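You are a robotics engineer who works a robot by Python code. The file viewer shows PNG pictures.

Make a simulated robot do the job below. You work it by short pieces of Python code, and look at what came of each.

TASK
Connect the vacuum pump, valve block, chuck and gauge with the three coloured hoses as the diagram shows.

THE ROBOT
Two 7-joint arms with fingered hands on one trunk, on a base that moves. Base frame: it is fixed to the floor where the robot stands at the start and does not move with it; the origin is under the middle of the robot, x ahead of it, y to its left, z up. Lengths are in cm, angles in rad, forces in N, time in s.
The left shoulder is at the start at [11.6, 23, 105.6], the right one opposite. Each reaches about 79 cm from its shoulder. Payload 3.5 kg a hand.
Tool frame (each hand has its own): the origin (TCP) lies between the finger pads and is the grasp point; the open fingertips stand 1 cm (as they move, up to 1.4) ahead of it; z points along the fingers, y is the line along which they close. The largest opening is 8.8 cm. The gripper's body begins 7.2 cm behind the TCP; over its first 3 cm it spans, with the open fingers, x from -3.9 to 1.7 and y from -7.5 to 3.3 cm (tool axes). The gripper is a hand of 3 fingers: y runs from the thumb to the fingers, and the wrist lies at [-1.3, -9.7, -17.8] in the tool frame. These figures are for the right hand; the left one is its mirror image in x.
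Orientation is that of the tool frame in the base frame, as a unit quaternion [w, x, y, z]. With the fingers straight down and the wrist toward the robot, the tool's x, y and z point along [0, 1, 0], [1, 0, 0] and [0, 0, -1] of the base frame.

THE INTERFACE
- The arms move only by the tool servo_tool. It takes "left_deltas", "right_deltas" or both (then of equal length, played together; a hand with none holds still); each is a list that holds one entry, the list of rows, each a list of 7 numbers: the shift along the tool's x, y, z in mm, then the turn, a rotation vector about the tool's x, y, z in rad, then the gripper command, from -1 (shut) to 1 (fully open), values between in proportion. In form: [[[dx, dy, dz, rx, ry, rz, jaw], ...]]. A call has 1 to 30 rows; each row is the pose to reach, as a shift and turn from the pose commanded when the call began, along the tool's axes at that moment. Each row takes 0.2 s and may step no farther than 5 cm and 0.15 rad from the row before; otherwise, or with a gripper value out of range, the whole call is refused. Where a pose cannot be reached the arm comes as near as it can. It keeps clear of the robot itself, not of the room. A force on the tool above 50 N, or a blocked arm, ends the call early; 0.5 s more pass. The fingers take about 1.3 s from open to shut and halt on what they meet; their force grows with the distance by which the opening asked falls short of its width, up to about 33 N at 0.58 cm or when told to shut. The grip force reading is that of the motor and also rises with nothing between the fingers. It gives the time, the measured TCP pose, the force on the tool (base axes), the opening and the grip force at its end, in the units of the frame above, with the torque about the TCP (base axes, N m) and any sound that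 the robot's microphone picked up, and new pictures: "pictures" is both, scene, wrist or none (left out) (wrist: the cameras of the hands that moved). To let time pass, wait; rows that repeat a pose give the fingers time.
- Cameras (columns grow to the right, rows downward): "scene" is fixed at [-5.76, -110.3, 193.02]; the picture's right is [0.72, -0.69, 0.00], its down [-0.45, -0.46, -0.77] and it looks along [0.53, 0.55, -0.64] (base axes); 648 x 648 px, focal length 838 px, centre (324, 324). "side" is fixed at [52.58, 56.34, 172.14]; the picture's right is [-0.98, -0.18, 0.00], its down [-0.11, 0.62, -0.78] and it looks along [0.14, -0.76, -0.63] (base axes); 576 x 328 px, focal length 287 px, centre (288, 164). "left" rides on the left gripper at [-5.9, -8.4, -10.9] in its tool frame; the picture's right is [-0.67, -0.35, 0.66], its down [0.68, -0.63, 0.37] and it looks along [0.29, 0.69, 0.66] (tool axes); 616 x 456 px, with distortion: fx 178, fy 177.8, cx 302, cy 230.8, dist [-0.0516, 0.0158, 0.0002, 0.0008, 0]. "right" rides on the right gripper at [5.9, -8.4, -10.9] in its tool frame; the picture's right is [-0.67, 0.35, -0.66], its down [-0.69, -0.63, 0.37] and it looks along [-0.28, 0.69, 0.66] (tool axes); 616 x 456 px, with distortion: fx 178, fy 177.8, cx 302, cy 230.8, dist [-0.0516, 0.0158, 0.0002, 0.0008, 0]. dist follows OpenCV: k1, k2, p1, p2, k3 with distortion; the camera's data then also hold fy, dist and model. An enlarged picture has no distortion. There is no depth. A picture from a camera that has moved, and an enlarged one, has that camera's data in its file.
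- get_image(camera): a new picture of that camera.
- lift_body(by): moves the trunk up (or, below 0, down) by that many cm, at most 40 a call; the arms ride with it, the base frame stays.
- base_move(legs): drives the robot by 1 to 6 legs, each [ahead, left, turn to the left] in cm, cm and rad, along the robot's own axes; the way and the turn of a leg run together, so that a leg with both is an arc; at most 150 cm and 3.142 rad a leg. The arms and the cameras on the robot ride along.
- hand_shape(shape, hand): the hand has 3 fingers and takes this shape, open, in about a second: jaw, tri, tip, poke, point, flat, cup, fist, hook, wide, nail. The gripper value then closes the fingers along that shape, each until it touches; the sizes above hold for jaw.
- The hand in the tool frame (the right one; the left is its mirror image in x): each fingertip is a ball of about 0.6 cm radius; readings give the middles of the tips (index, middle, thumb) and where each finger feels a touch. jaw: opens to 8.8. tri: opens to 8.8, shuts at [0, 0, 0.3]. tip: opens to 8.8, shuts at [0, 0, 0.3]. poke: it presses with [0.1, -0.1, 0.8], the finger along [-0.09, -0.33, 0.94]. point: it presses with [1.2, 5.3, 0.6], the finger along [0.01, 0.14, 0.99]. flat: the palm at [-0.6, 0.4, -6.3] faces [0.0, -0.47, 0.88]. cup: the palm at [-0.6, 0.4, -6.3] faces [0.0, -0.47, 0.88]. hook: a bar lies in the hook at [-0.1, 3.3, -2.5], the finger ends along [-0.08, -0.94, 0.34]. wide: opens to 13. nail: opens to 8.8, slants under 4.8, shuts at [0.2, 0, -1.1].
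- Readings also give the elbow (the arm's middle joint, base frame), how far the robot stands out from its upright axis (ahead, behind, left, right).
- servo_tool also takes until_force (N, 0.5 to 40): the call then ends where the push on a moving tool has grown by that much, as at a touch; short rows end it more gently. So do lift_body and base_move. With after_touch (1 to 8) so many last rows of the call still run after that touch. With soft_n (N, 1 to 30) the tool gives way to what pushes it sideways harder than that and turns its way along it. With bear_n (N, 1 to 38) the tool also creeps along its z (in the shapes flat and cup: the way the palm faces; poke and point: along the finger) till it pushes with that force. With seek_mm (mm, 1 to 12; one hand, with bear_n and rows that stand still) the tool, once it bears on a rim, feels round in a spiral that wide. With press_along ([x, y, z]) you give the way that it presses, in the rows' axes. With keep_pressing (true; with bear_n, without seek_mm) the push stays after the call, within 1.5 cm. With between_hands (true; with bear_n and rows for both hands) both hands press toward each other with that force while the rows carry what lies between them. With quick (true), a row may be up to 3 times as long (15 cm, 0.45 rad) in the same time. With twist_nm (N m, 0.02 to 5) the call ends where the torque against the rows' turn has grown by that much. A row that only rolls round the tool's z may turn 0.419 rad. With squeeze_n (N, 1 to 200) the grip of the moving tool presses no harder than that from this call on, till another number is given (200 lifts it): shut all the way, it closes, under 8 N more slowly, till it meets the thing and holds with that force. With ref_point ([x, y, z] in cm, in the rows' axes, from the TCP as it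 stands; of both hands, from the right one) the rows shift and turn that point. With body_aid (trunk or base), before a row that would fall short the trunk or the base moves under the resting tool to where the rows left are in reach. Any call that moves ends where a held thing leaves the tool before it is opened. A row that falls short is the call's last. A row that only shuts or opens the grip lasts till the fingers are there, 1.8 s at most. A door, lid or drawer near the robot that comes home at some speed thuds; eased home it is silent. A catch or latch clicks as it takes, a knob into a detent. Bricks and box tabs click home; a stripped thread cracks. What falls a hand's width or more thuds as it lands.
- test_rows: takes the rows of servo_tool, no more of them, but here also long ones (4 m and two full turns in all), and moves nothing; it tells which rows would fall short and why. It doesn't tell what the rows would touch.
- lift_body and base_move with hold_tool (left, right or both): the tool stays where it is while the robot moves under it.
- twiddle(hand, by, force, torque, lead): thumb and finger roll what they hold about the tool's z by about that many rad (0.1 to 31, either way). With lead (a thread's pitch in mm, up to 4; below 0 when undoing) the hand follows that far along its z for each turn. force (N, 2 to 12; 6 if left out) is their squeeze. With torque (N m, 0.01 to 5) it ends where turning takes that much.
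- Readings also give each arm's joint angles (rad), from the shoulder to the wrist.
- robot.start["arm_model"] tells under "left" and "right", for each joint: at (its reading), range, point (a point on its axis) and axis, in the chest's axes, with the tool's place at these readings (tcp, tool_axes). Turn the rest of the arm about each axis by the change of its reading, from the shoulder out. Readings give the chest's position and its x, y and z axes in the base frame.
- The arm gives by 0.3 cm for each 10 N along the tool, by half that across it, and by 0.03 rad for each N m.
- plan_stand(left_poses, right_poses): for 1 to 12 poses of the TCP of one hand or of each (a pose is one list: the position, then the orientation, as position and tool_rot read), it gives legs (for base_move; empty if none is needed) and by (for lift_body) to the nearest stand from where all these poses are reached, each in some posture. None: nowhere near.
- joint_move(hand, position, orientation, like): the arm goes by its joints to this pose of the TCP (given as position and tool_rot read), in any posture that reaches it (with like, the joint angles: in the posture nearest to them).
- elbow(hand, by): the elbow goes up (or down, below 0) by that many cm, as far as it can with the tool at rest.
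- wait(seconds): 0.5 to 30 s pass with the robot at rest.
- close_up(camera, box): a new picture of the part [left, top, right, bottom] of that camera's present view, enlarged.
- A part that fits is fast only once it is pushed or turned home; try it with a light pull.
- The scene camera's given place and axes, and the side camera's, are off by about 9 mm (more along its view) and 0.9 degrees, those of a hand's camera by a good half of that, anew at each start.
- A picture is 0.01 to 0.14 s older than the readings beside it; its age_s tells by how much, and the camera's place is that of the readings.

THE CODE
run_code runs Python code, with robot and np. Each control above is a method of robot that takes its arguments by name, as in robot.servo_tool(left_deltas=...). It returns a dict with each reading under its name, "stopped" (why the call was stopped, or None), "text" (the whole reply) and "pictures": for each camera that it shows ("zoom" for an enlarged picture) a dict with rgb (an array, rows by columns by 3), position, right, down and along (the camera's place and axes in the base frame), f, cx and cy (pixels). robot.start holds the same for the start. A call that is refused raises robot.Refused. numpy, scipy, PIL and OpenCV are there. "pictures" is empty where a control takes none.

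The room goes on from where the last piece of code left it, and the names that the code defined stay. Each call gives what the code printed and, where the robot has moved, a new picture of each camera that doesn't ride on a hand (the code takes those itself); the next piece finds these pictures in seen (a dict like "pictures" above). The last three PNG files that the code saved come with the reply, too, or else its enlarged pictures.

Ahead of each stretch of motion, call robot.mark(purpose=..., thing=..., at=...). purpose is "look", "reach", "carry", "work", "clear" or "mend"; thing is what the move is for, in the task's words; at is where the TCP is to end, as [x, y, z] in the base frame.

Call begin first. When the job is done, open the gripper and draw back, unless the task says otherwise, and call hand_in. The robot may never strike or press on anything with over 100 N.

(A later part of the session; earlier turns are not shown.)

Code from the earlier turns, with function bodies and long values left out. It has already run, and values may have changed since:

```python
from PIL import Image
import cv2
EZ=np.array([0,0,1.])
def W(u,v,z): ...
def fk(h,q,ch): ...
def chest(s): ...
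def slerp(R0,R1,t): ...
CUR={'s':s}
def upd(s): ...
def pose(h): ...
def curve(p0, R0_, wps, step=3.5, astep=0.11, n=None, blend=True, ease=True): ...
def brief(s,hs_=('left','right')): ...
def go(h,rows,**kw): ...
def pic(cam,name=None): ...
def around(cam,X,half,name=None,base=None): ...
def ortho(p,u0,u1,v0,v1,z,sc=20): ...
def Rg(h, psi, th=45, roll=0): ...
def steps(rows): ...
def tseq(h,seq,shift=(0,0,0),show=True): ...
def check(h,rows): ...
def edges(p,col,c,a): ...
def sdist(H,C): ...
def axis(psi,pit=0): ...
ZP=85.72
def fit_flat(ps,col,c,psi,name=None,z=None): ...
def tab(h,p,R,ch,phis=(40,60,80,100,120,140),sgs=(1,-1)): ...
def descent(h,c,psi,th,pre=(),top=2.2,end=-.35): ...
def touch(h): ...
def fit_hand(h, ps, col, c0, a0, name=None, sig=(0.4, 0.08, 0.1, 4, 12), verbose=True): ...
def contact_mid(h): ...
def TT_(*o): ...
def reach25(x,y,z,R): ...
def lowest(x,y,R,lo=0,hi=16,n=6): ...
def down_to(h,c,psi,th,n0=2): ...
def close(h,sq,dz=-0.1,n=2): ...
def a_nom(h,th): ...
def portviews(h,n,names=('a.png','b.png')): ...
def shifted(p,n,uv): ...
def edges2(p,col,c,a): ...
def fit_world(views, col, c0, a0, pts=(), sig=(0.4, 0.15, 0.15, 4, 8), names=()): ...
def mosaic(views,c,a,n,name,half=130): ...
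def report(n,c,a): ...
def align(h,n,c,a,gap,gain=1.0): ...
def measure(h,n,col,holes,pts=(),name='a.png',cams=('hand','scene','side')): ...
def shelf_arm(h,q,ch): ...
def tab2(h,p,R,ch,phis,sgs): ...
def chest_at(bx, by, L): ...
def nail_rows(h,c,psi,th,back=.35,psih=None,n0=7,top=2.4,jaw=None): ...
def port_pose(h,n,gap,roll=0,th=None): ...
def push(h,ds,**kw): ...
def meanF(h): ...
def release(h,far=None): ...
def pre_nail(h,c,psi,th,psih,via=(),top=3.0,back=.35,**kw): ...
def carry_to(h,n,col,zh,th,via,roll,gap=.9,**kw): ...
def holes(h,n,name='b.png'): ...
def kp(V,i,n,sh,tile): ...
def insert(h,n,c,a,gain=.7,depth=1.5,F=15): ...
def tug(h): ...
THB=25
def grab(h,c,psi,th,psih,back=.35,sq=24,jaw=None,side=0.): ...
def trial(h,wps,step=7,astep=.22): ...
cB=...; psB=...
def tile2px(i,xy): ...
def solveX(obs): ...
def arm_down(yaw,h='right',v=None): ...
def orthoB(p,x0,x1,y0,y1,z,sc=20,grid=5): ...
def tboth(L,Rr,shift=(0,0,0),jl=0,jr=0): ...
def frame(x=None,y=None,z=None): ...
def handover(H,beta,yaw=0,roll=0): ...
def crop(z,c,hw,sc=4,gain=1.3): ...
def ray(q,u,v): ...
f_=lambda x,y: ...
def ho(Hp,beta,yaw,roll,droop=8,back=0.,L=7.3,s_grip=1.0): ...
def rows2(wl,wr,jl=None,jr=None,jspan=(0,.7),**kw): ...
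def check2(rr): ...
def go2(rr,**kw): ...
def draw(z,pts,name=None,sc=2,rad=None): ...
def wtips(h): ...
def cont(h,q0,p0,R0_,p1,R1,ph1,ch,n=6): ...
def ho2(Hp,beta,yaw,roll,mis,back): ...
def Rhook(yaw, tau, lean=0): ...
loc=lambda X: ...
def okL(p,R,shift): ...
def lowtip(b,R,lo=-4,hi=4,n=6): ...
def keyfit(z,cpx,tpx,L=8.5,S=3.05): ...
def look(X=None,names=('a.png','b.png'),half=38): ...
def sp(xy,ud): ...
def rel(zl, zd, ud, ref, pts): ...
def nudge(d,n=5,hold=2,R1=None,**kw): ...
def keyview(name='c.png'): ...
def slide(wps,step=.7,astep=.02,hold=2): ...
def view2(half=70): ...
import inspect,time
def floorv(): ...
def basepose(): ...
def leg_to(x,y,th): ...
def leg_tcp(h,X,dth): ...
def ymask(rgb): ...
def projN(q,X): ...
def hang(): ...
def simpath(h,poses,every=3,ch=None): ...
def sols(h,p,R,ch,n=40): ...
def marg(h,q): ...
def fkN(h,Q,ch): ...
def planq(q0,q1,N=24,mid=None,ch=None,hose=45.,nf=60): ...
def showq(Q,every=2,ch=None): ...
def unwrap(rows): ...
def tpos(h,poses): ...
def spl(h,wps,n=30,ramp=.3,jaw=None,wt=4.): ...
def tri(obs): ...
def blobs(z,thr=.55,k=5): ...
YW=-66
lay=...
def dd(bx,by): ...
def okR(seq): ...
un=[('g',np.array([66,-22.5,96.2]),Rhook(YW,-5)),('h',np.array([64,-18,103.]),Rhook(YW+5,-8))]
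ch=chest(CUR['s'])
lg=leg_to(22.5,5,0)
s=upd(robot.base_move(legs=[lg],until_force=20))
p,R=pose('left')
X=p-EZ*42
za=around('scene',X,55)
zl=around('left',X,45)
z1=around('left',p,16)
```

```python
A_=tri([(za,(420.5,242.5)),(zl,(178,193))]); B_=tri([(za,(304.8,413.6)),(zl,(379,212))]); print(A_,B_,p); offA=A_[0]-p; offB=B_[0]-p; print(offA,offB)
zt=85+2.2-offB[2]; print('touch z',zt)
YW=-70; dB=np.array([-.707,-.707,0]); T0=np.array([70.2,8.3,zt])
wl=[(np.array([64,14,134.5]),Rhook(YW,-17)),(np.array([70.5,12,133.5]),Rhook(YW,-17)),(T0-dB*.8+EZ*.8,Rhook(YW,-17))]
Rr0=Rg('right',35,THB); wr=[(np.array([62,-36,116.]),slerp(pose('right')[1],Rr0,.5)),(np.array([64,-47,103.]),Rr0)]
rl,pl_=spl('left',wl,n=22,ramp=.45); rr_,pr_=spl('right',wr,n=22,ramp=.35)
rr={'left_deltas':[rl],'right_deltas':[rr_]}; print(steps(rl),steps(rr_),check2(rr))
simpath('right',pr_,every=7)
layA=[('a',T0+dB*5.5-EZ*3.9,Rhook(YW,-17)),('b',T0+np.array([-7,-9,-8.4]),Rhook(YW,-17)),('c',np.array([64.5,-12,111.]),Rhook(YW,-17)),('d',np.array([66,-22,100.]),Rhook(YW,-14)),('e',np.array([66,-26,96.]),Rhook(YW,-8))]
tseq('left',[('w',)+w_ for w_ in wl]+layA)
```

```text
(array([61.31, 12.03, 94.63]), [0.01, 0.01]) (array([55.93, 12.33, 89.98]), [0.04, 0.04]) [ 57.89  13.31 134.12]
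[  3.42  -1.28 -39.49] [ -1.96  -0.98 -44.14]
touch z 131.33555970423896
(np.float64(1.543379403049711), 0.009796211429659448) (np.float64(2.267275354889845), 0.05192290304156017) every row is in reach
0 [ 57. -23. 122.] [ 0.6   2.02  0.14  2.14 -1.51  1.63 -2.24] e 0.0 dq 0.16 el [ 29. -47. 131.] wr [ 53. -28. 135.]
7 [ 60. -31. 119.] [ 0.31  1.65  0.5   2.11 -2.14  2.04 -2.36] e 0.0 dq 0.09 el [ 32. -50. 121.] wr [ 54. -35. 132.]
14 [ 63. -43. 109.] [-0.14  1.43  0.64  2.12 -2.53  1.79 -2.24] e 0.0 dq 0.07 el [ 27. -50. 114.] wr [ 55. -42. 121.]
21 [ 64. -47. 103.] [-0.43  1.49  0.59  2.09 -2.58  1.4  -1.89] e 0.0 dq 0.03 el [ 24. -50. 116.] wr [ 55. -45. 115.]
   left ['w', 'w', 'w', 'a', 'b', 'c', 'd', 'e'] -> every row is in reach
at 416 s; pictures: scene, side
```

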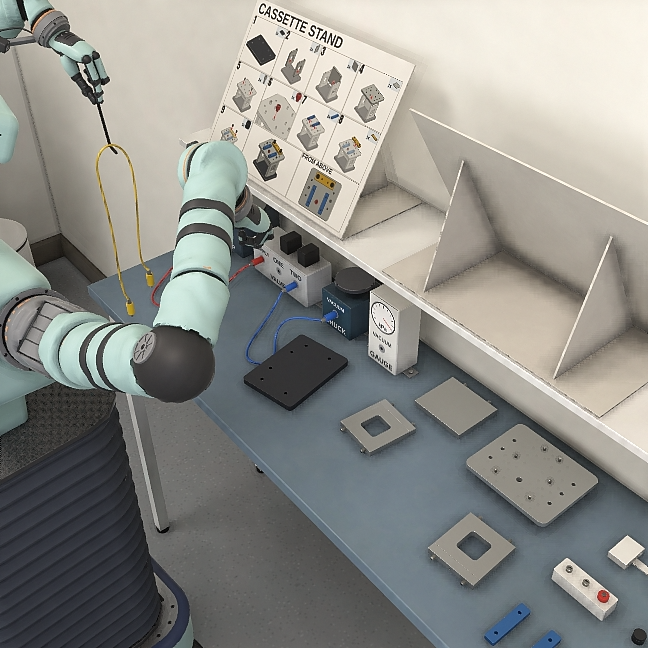

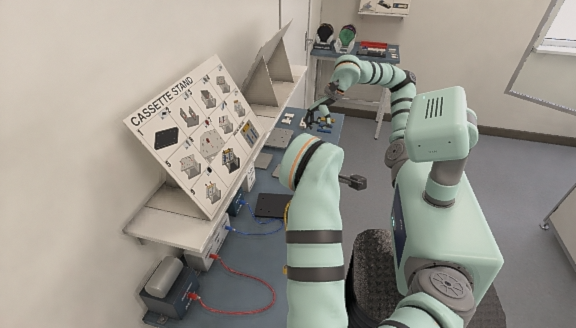

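```python
robot.mark(purpose='mend',thing='yellow hose',at=[float(a) for a in wl[-1][0]])
s=go2(rr)
def layview():
    p,R=pose('left'); X=np.array([66,2,88.])
    za=around('scene',X,65); zd=around('side',X,36); pl=pic('left'); pr=around('right',X,45)
    Image.fromarray(np.hstack([cv2.resize(za['rgb'],(456,456)),cv2.resize(zd['rgb'],(801,456)),pr['rgb']])).save('a.png')
    Image.fromarray(orthoB(pl,50,90,-35,20,85.5,sc=18)).save('b.png'); return za,zd,pl,pr
za,zd,pl,pr=layview()
```

```text
t 420.3 stopped None
left [70.67, 8.61, 132.25] uvz [ 69.65  14.74 132.25] F [1.1, -0.5, -0.3] T [0.02, 0.0, 0.02] open 0.06 grip 2.9 q [1.792, 0.977, -0.731, 1.524, 2.4, -1.527, 0.36] el [54.55, 41.64, 128.55]
right [63.82, -47.12, 102.64] uvz [ 67.68 -41.38 102.64] F [-0.5, -1.0, -0.2] T [0.02, -0.04, -0.01] open 3.43 grip 0.1 q [0.759, 2.196, -1.04, 2.176, -2.346, 0.756, -1.267] el [26.11, -46.0, 132.26]
    left_touch: [[-0.02, 0.32, 0.25], -, [-0.11, -0.19, 0.32]]
    left joints allow a turn about the tool's z of: [0.698, -2.269]
    right joints allow a turn about the tool's z of: [5.236, -3.316]
at 424 s; pictures: scene, side, a.png, b.png
```

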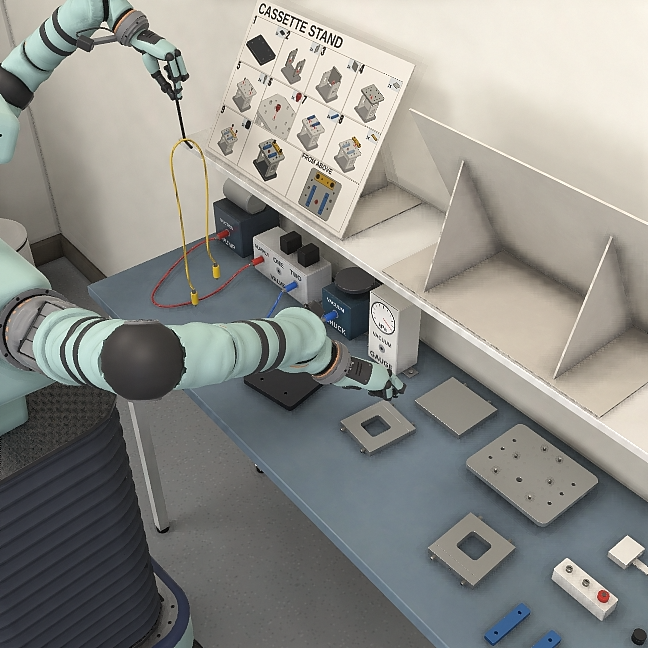

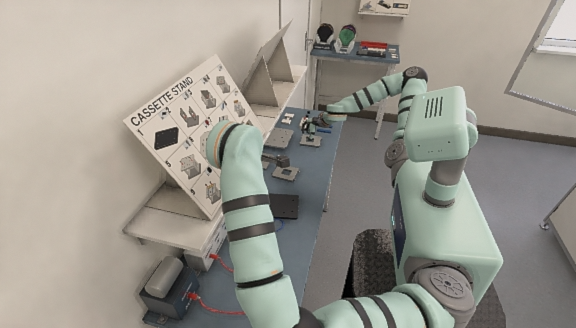

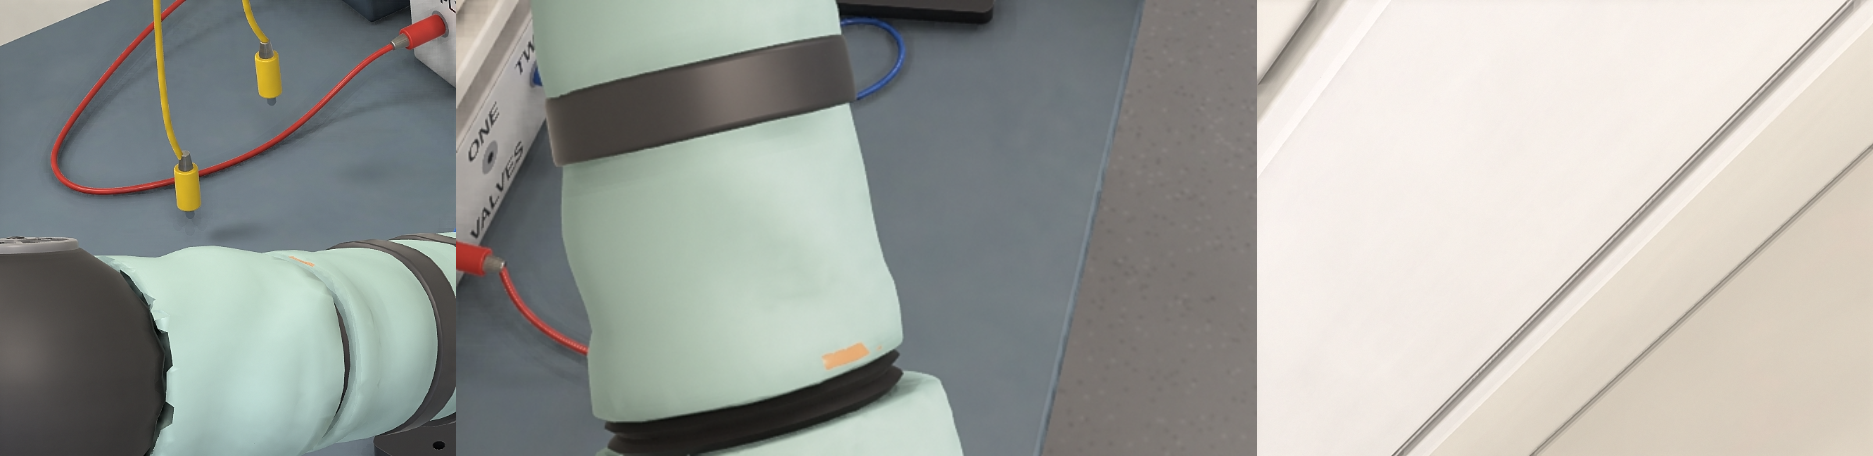

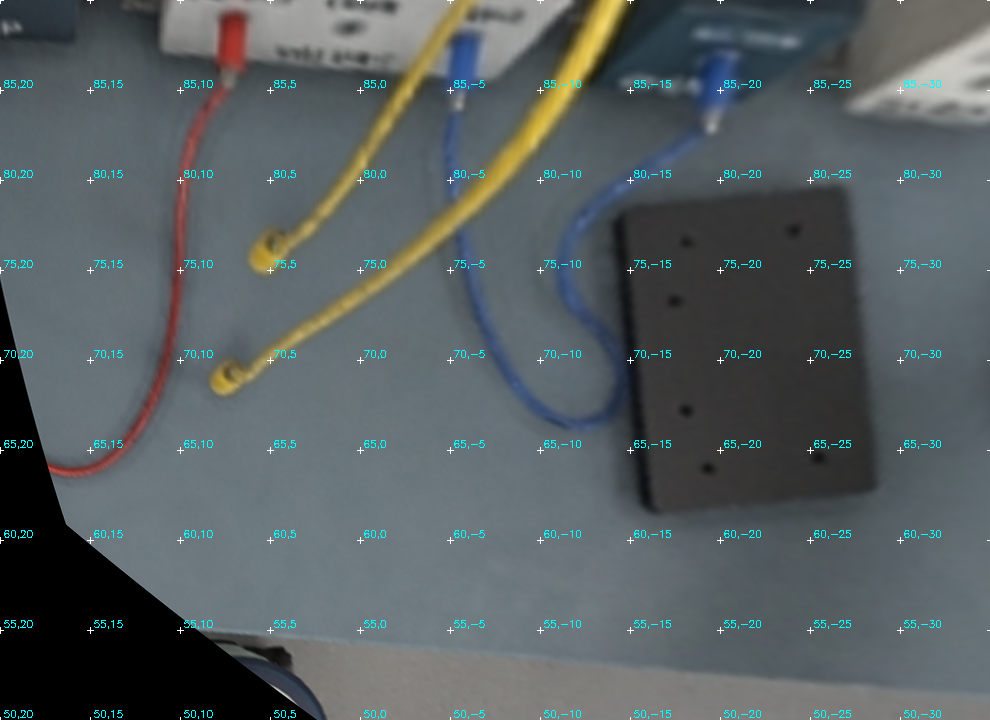

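```python
p,R=pose('left'); R=Rhook(YW,-17)
wl=[(p+dB*1.2-EZ*.95,R),(p+dB*3.9-EZ*2.0,R),(p+dB*6.3-EZ*4.7,R)]
rows,poses=spl('left',wl,n=12,ramp=.3); print(check('left',rows))
robot.mark(purpose='mend',thing='yellow hose',at=[float(a) for a in wl[-1][0]])
s=go('left',rows)
def layview():
    p,R=pose('left'); X=np.array([66,2,88.])
    za=around('scene',X,65); zd=around('side',X,36); pl=pic('left'); zl=around('left',X-EZ*2,55)
    Image.fromarray(np.hstack([cv2.resize(za['rgb'],(456,456)),cv2.resize(zd['rgb'],(801,456)),zl['rgb']])).save('a.png')
    Image.fromarray(orthoB(pl,50,90,-35,20,85.5,sc=18)).save('b.png'); return za,zd,pl,zl
za,zd,pl,zl=layview()
```

```text
every row is in reach
t 426.7 stopped None
left [66.26, 4.12, 127.51] uvz [ 65.65   9.88 127.51] F [-0.8, -0.6, -0.4] T [0.03, 0.01, -0.02] open 0.06 grip 3.2 q [1.738, 0.972, -0.764, 1.806, 2.21, -1.346, 0.529] el [54.75, 41.7, 127.13]
    left_touch: [[-0.11, 0.22, 0.28], -, [-0.02, -0.29, 0.38]]
    left joints allow a turn about the tool's z of: [1.047, -2.269]
at 428 s; pictures: scene, side, a.png, b.png
```

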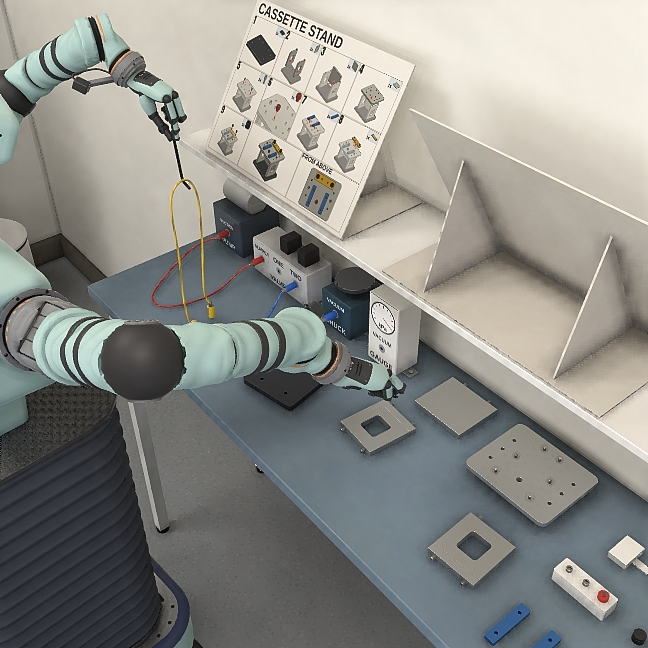

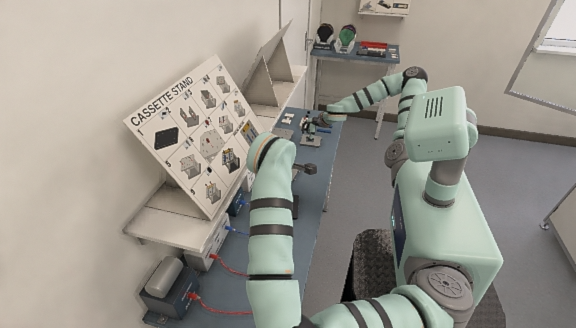

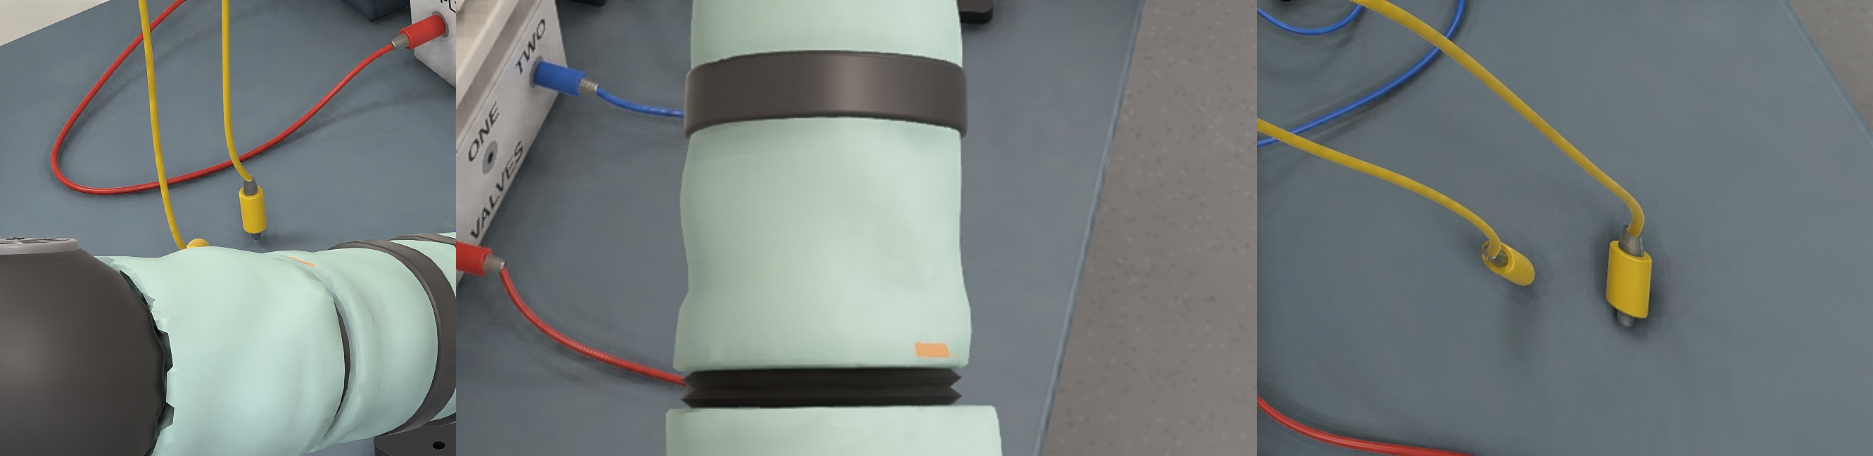

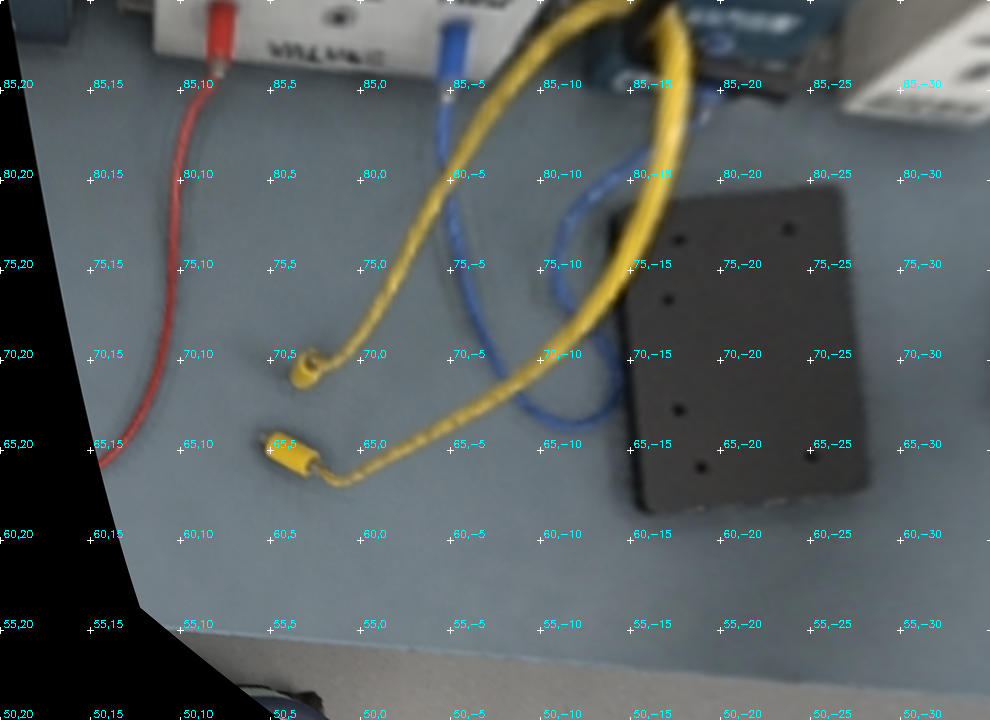

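```python
p,R=pose('left'); R=Rhook(YW,-17)
wl=[(p+np.array(d),R) for d in [(1.3,-1.8,-.1),(1.0,-3.2,-1.0),(-.4,-5.5,-2.1),(-1.6,-7.4,-4.9),(-1.6,-11,-9.5),(-1.0,-17,-16.5)]]
rows,poses=spl('left',wl,n=26,ramp=.35); print(check('left',rows),steps(rows))
robot.mark(purpose='mend',thing='yellow hose',at=[float(a) for a in wl[-1][0]])
s=go('left',rows); za,zd,pl,zl=layview()
```

```text
every row is in reach (np.float64(1.5312993366915555), 0.00041490410773345346)
t 434.0 stopped None
left [65.16, -12.78, 110.84] uvz [ 66.03  -7.05 110.84] F [0.0, -0.1, -0.4] T [0.0, 0.01, 0.01] open 0.06 grip 3.4 q [1.634, 0.496, -1.058, 1.78, 1.494, -1.066, 0.792] el [59.93, 29.59, 119.28]
    left_touch: [[-0.16, 0.23, 0.29], -, [-0.12, -0.17, 0.33]]
    left joints allow a turn about the tool's z of: [2.094, -1.745]
at 434 s; pictures: scene, side, a.png, b.png
```

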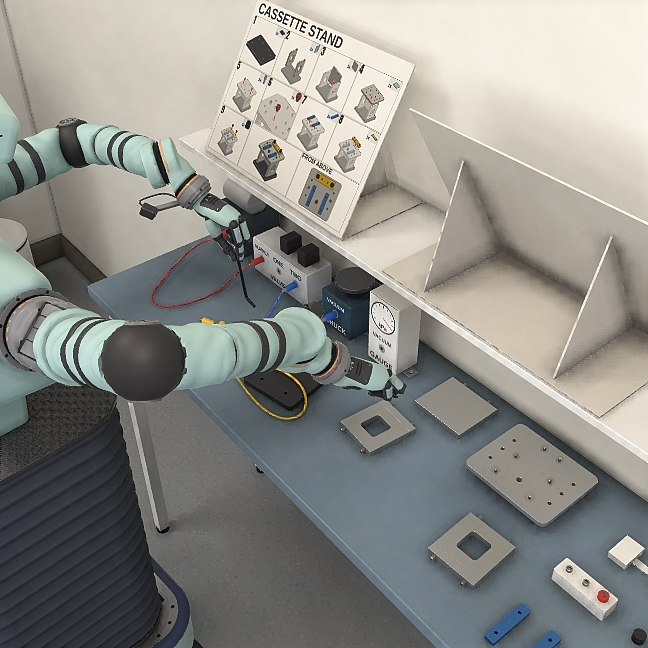

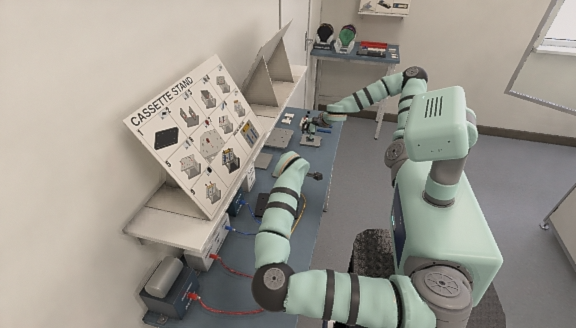

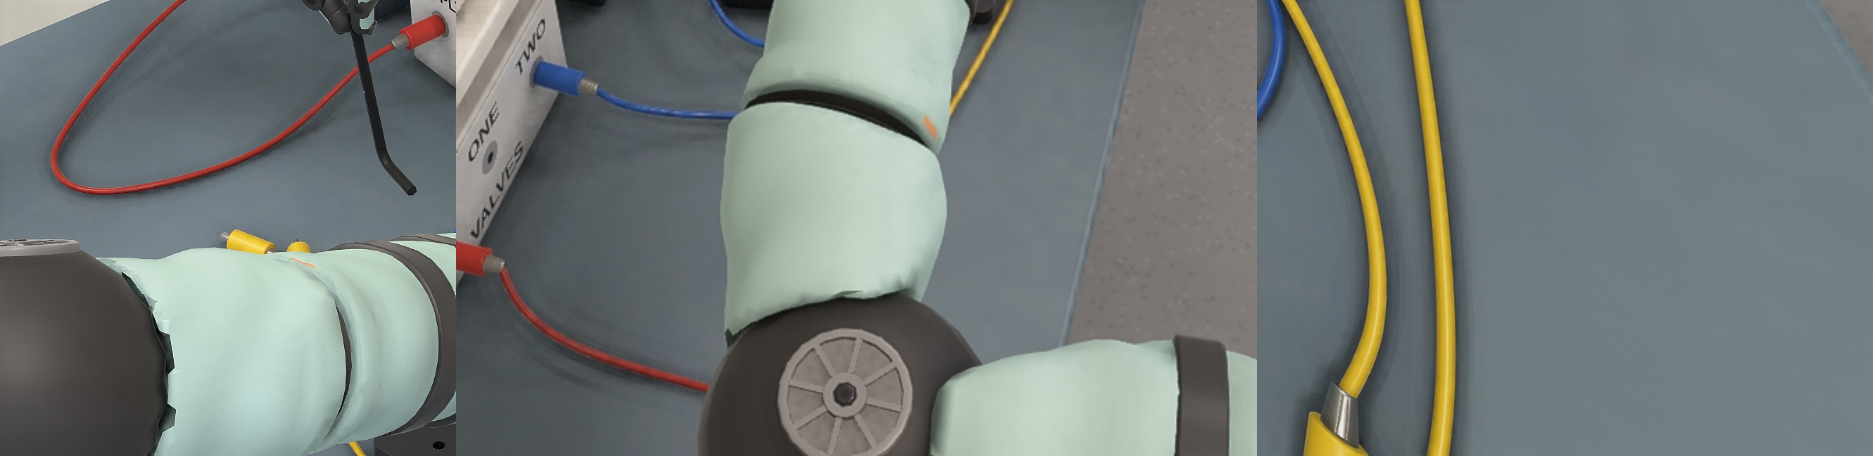

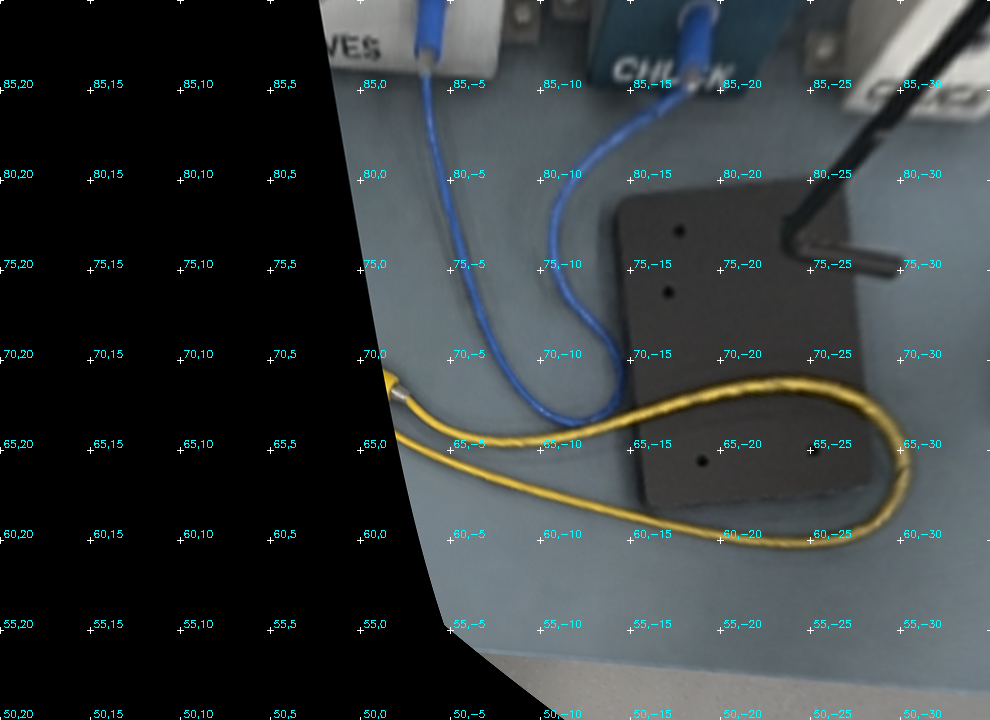

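```python
p,R=pose('left')
for P_,yw in[((61,26,98),-60),((61,26,98),-80),((62,27,99),-45),((61,26,98),-100)]:
    wl=[(np.array([62,8,108.]),Rhook((YW+yw)/2,-12)),(np.array(P_,float),Rhook(yw,-8))]
    rows,poses=spl('left',wl,n=18); print(P_,yw,check('left',rows)[:150]); simpath('left',poses,every=20)
```

```text
(61, 26, 98) -60 every row is in reach
0 [ 65. -13. 111.] [ 1.62  0.5  -1.06  1.78  1.49 -1.06  0.78] e 0.0 dq 0.01 el [ 60.  29. 119.] wr [ 63.  -3. 122.]
17 [61. 26. 98.] [ 0.74  1.67 -0.79  2.3   1.93 -0.67 -0.13] e 0.0 dq 0.01 el [ 36.  57. 121.] wr [ 58.  34. 110.]
(61, 26, 98) -80 every row is in reach
0 [ 65. -13. 111.] [ 1.62  0.5  -1.06  1.78  1.5  -1.06  0.78] e 0.0 dq 0.02 el [ 60.  29. 119.] wr [ 63.  -3. 122.]
17 [61. 26. 98.] [ 0.69  1.52 -0.65  2.13  2.34 -1.02 -0.56] e 0.0 dq 0.01 el [ 38.  56. 117.] wr [ 61.  34. 110.]
(62, 27, 99) -45 every row is in reach
0 [ 65. -13. 111.] [ 1.62  0.5  -1.06  1.78  1.49 -1.06  0.78] e 0.0 dq 0.01 el [ 60.  29. 119.] wr [ 63.  -3. 122.]
17 [62. 27. 99.] [ 0.82  1.74 -0.86  2.38  1.55 -0.62  0.42] e 0.0 dq 0.01 el [ 35.  57. 123.] wr [ 57.  34. 111.]
(61, 26, 98) -100 every row is in reach
0 [ 65. -13. 111.] [ 1.62  0.5  -1.06  1.78  1.5  -1.06  0.77] e 0.0 dq 0.02 el [ 60.  29. 119.] wr [ 63.  -3. 122.]
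17 [61. 26. 98.] [ 0.74  1.34 -0.6   1.97  2.55 -1.45 -0.7 ] e 0.0 dq 0.02 el [ 41.  55. 113.] wr [ 64.  34. 110.]
at 434 s; pictures: scene, side
```

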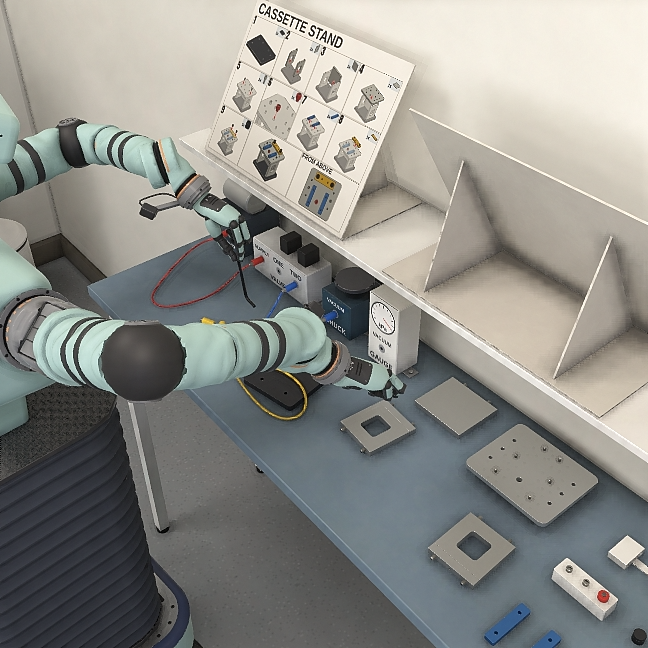

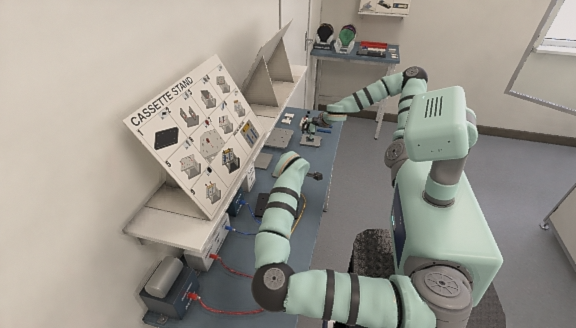

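```python
wl=[(np.array([62,8,108.]),Rhook(-70,-12)),(np.array([61,26,98.]),Rhook(-70,-8))]
rows,poses=spl('left',wl,n=18); robot.mark(purpose='clear',thing='yellow hose',at=[61,26,98])
s=go('left',rows)
X=np.array([68,0,85.7]); zd=around('side',X,28); zl=around('left',X,40)
draw(zd,[],'a.png',2); draw(zl,[],'b.png',2)
Image.fromarray(np.hstack([ortho(zd,58,80,-8,16,85.7,sc=30),ortho(zl,58,80,-8,16,85.7,sc=30)])).save('c.png')
```

```text
t 437.8 stopped None
left [61.23, 25.98, 98.18] uvz [58.73 31.22 98.18] F [-0.4, -0.2, -0.8] T [0.01, -0.03, 0.02] open 0.0 grip 2.8 q [0.754, 1.62, -0.756, 2.227, 2.197, -0.806, -0.41] el [37.18, 56.7, 119.62]
    left_touch: [[-0.15, 0.15, 0.35], -, [-0.07, -0.32, 0.31]]
    left joints allow a turn about the tool's z of: [1.571, -0.349]
at 438 s; pictures: scene, side, a.png, b.png, c.png
```

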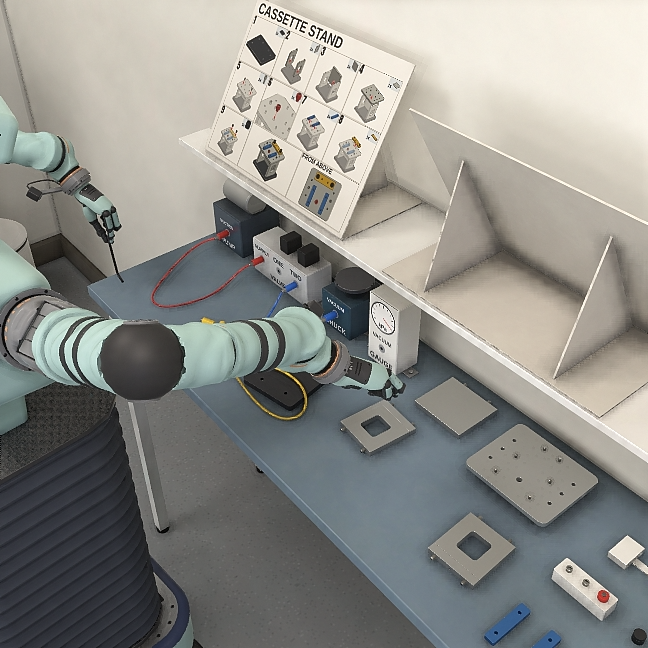

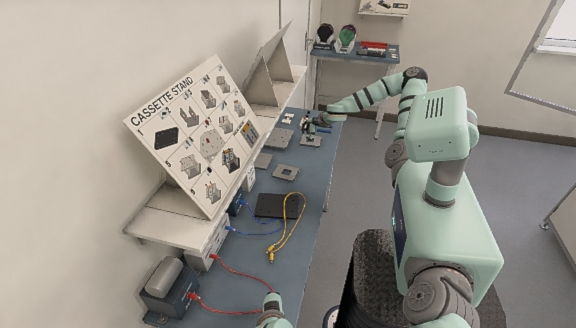

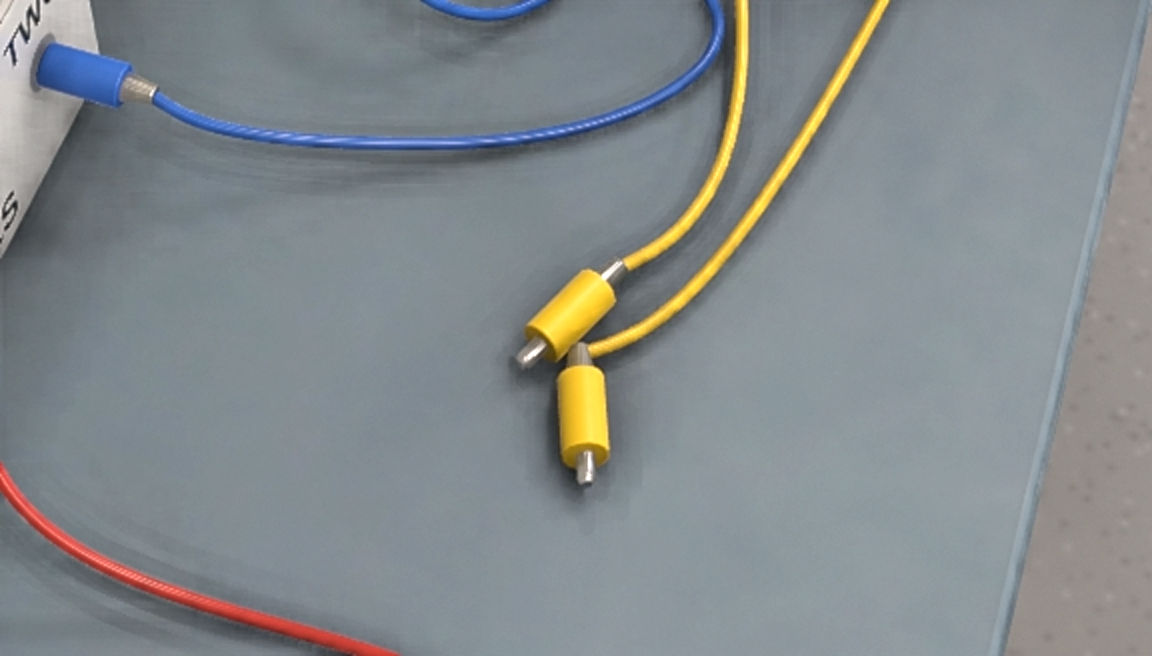

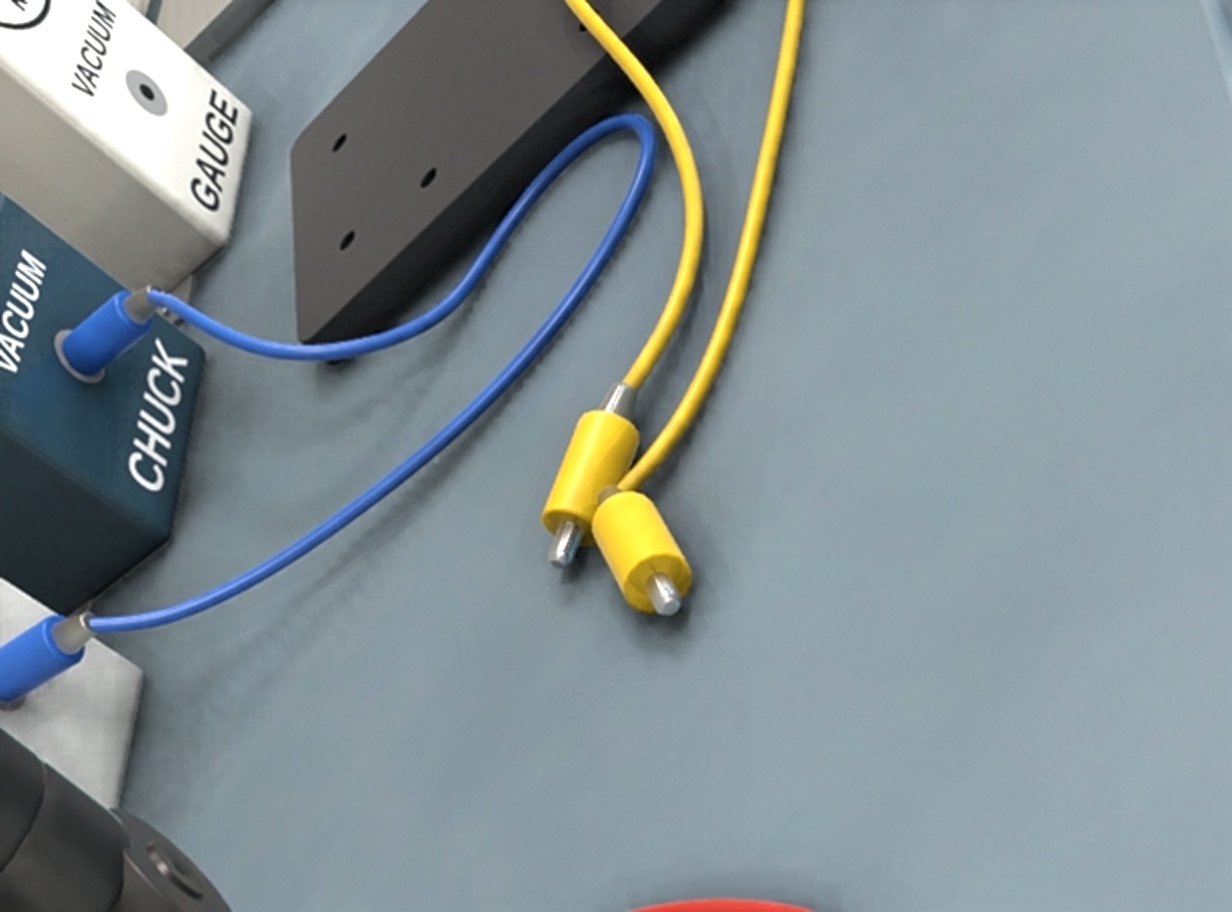

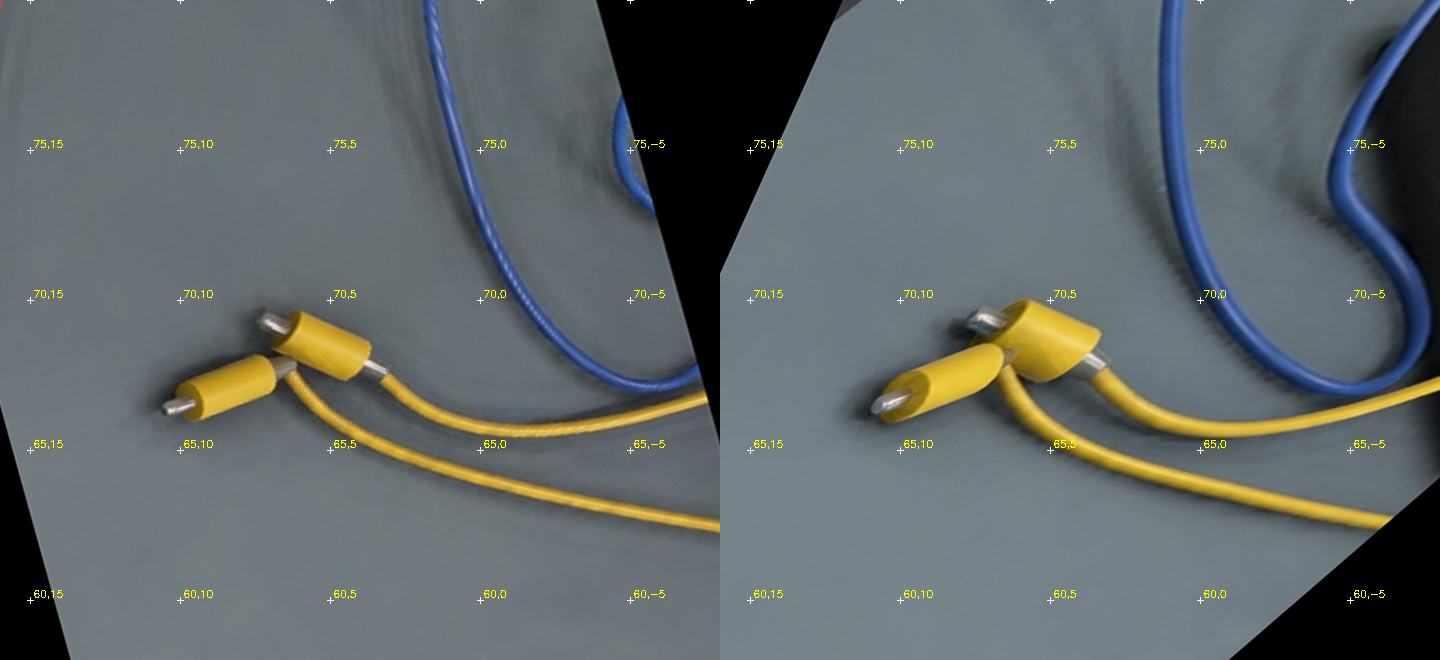

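```python
h='right'
cB,psB=fit_flat([zd,zl],'yel',W(67.1,8.4,ZP),110,'a.png')
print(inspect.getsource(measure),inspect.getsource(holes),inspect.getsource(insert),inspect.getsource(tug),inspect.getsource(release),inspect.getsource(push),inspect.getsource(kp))
for psih in(100,110):
    via=[(np.array([66,-27,98.]),Rg(h,75,THB)),(np.array([66,-7,93.]),Rg(h,psih-4,THB))]
    rows,G,R,ok=pre_nail(h,cB,psB,THB,psih,via=via,top=3.2,back=.2)
    P1=port_pose(h,'gauge',.9,3,THB); P2=port_pose(h,'gauge',-.9,3,THB)
    poses=via+[(G+EZ*3,R),(G,R),(G+EZ*5,R),(np.array([65,-12,102.]),Rg(h,85,THB,5)),(np.array([64,-34,105.]),Rg(h,45,THB,10)),(np.array([68,-38,96.]),Rg(h,15,THB,8)),(np.array([76,-31,90.]),Rg(h,0,THB,3)),P1,P2]
    print(tpos(h,poses))
simpath(h,curve(*pose(h),poses)[0],every=4)
```

```text
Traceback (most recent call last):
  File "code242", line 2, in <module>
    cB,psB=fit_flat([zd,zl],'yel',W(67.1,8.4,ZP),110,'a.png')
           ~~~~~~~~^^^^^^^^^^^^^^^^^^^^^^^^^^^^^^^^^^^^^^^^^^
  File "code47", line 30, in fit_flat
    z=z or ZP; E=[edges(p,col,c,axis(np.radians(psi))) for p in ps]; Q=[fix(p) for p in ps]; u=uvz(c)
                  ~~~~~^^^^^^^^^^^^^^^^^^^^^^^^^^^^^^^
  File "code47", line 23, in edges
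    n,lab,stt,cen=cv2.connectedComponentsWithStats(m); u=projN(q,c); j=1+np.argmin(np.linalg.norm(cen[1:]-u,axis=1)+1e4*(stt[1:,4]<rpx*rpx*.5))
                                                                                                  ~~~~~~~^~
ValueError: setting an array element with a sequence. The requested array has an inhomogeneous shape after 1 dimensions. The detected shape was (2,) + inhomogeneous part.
at 438 s; pictures: none, as the robot has not moved
```

```python
def projN(q,X):
    d=np.asarray(X,float)-q['position']; w_=d@q['along']; x=d@q['right']/w_; y=d@q['down']/w_
    if q.get('dist') is not None:
        k1,k2,p1_,p2_,k3=q['dist']; r2=x*x+y*y; sx=1+k1*r2+k2*r2*r2; x,y=x*sx+2*p1_*x*y+p2_*(r2+2*x*x),y*sx+p1_*(r2+2*y*y)+2*p2_*x*y
    return np.stack([q['f']*x+q['cx'],q.get('fy',q['f'])*y+q['cy']],-1)
import types,dis
new={'ymask','tri','blobs','sols','marg','m','hang','spl','B','A_','B_','Q','P','X','R_','ch','up','lay','seq','rng','GT','am','za','zb','zs','zl','zd','pl','pr','ps','sc','k','C','Tp','ims','ts','r','z1','z2','lg','b0','dd','LP','T0','dB','zt','un','PK','RK','QP','unwrap','tpos','floorv','layview','simpath','basepose','line','goals','g','c','t0','q0','q','YW','h','R','p','s','t','i','f','n'}
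def gl(code):
    o={i.argval for i in dis.get_instructions(code) if i.opname=='LOAD_GLOBAL'}
    for c_ in code.co_consts:
        if isinstance(c_,types.CodeType): o|=gl(c_)
    return o
for n_,f_ in list(globals().items()):
    if isinstance(f_,types.FunctionType) and f_.__code__.co_filename.startswith('code') and int(f_.__code__.co_filename[4:])<205:
        u_=gl(f_.__code__)&new
        if u_: print(n_,f_.__code__.co_filename,u_)
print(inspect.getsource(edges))
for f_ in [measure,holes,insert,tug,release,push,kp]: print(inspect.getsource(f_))
```

```text
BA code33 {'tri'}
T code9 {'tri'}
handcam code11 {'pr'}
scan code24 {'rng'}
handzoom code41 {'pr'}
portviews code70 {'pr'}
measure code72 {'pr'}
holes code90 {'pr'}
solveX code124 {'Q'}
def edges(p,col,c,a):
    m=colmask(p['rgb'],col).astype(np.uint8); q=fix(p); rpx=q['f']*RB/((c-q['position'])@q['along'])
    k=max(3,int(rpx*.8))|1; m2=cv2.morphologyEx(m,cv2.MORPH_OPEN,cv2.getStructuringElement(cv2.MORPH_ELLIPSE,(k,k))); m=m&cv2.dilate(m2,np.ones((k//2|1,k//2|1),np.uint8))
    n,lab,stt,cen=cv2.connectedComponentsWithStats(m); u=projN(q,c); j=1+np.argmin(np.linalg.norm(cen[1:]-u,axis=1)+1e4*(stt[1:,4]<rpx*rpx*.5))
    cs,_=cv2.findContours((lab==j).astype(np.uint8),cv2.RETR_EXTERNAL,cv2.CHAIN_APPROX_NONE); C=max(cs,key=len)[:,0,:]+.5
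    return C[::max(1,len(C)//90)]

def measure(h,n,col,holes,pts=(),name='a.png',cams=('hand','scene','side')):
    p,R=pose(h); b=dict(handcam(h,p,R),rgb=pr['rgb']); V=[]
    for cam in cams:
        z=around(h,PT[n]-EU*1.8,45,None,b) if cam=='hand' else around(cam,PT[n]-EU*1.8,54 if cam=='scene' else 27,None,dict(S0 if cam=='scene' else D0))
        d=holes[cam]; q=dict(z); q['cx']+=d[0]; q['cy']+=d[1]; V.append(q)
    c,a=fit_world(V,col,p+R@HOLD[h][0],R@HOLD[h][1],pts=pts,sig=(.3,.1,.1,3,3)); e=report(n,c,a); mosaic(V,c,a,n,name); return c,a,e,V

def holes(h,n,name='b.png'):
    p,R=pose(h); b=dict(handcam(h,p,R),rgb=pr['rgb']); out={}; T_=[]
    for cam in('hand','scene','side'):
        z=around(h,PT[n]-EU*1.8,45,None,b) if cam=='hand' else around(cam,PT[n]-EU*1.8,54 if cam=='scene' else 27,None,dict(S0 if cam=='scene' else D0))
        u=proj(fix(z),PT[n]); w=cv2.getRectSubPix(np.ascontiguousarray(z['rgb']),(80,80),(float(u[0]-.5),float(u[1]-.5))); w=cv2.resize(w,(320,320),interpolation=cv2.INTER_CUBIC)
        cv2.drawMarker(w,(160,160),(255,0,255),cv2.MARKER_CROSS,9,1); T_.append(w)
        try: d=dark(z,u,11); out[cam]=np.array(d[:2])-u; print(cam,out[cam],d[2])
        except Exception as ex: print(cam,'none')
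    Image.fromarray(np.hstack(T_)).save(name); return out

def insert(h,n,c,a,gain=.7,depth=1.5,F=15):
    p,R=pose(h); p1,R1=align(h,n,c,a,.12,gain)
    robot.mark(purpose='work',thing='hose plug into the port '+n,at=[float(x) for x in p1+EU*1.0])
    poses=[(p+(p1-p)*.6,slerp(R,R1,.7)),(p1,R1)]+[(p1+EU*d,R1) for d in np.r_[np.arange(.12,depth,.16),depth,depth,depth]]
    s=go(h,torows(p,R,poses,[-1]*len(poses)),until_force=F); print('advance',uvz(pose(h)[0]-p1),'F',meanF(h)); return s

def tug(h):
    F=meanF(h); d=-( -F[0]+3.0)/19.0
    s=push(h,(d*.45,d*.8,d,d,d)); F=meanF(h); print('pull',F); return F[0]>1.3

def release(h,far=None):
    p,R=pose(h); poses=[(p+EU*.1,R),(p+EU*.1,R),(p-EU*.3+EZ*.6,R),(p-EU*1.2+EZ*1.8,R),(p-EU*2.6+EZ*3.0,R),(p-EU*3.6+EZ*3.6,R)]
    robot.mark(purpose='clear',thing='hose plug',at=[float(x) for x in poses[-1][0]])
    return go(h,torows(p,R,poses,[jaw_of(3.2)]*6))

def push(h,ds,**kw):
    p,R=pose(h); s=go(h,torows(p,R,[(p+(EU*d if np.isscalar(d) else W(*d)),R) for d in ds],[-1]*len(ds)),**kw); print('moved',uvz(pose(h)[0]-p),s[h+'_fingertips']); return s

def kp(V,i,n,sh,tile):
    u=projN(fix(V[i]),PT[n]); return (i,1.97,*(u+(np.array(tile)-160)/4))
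at 438 s; pictures: none, as the robot has not moved
```

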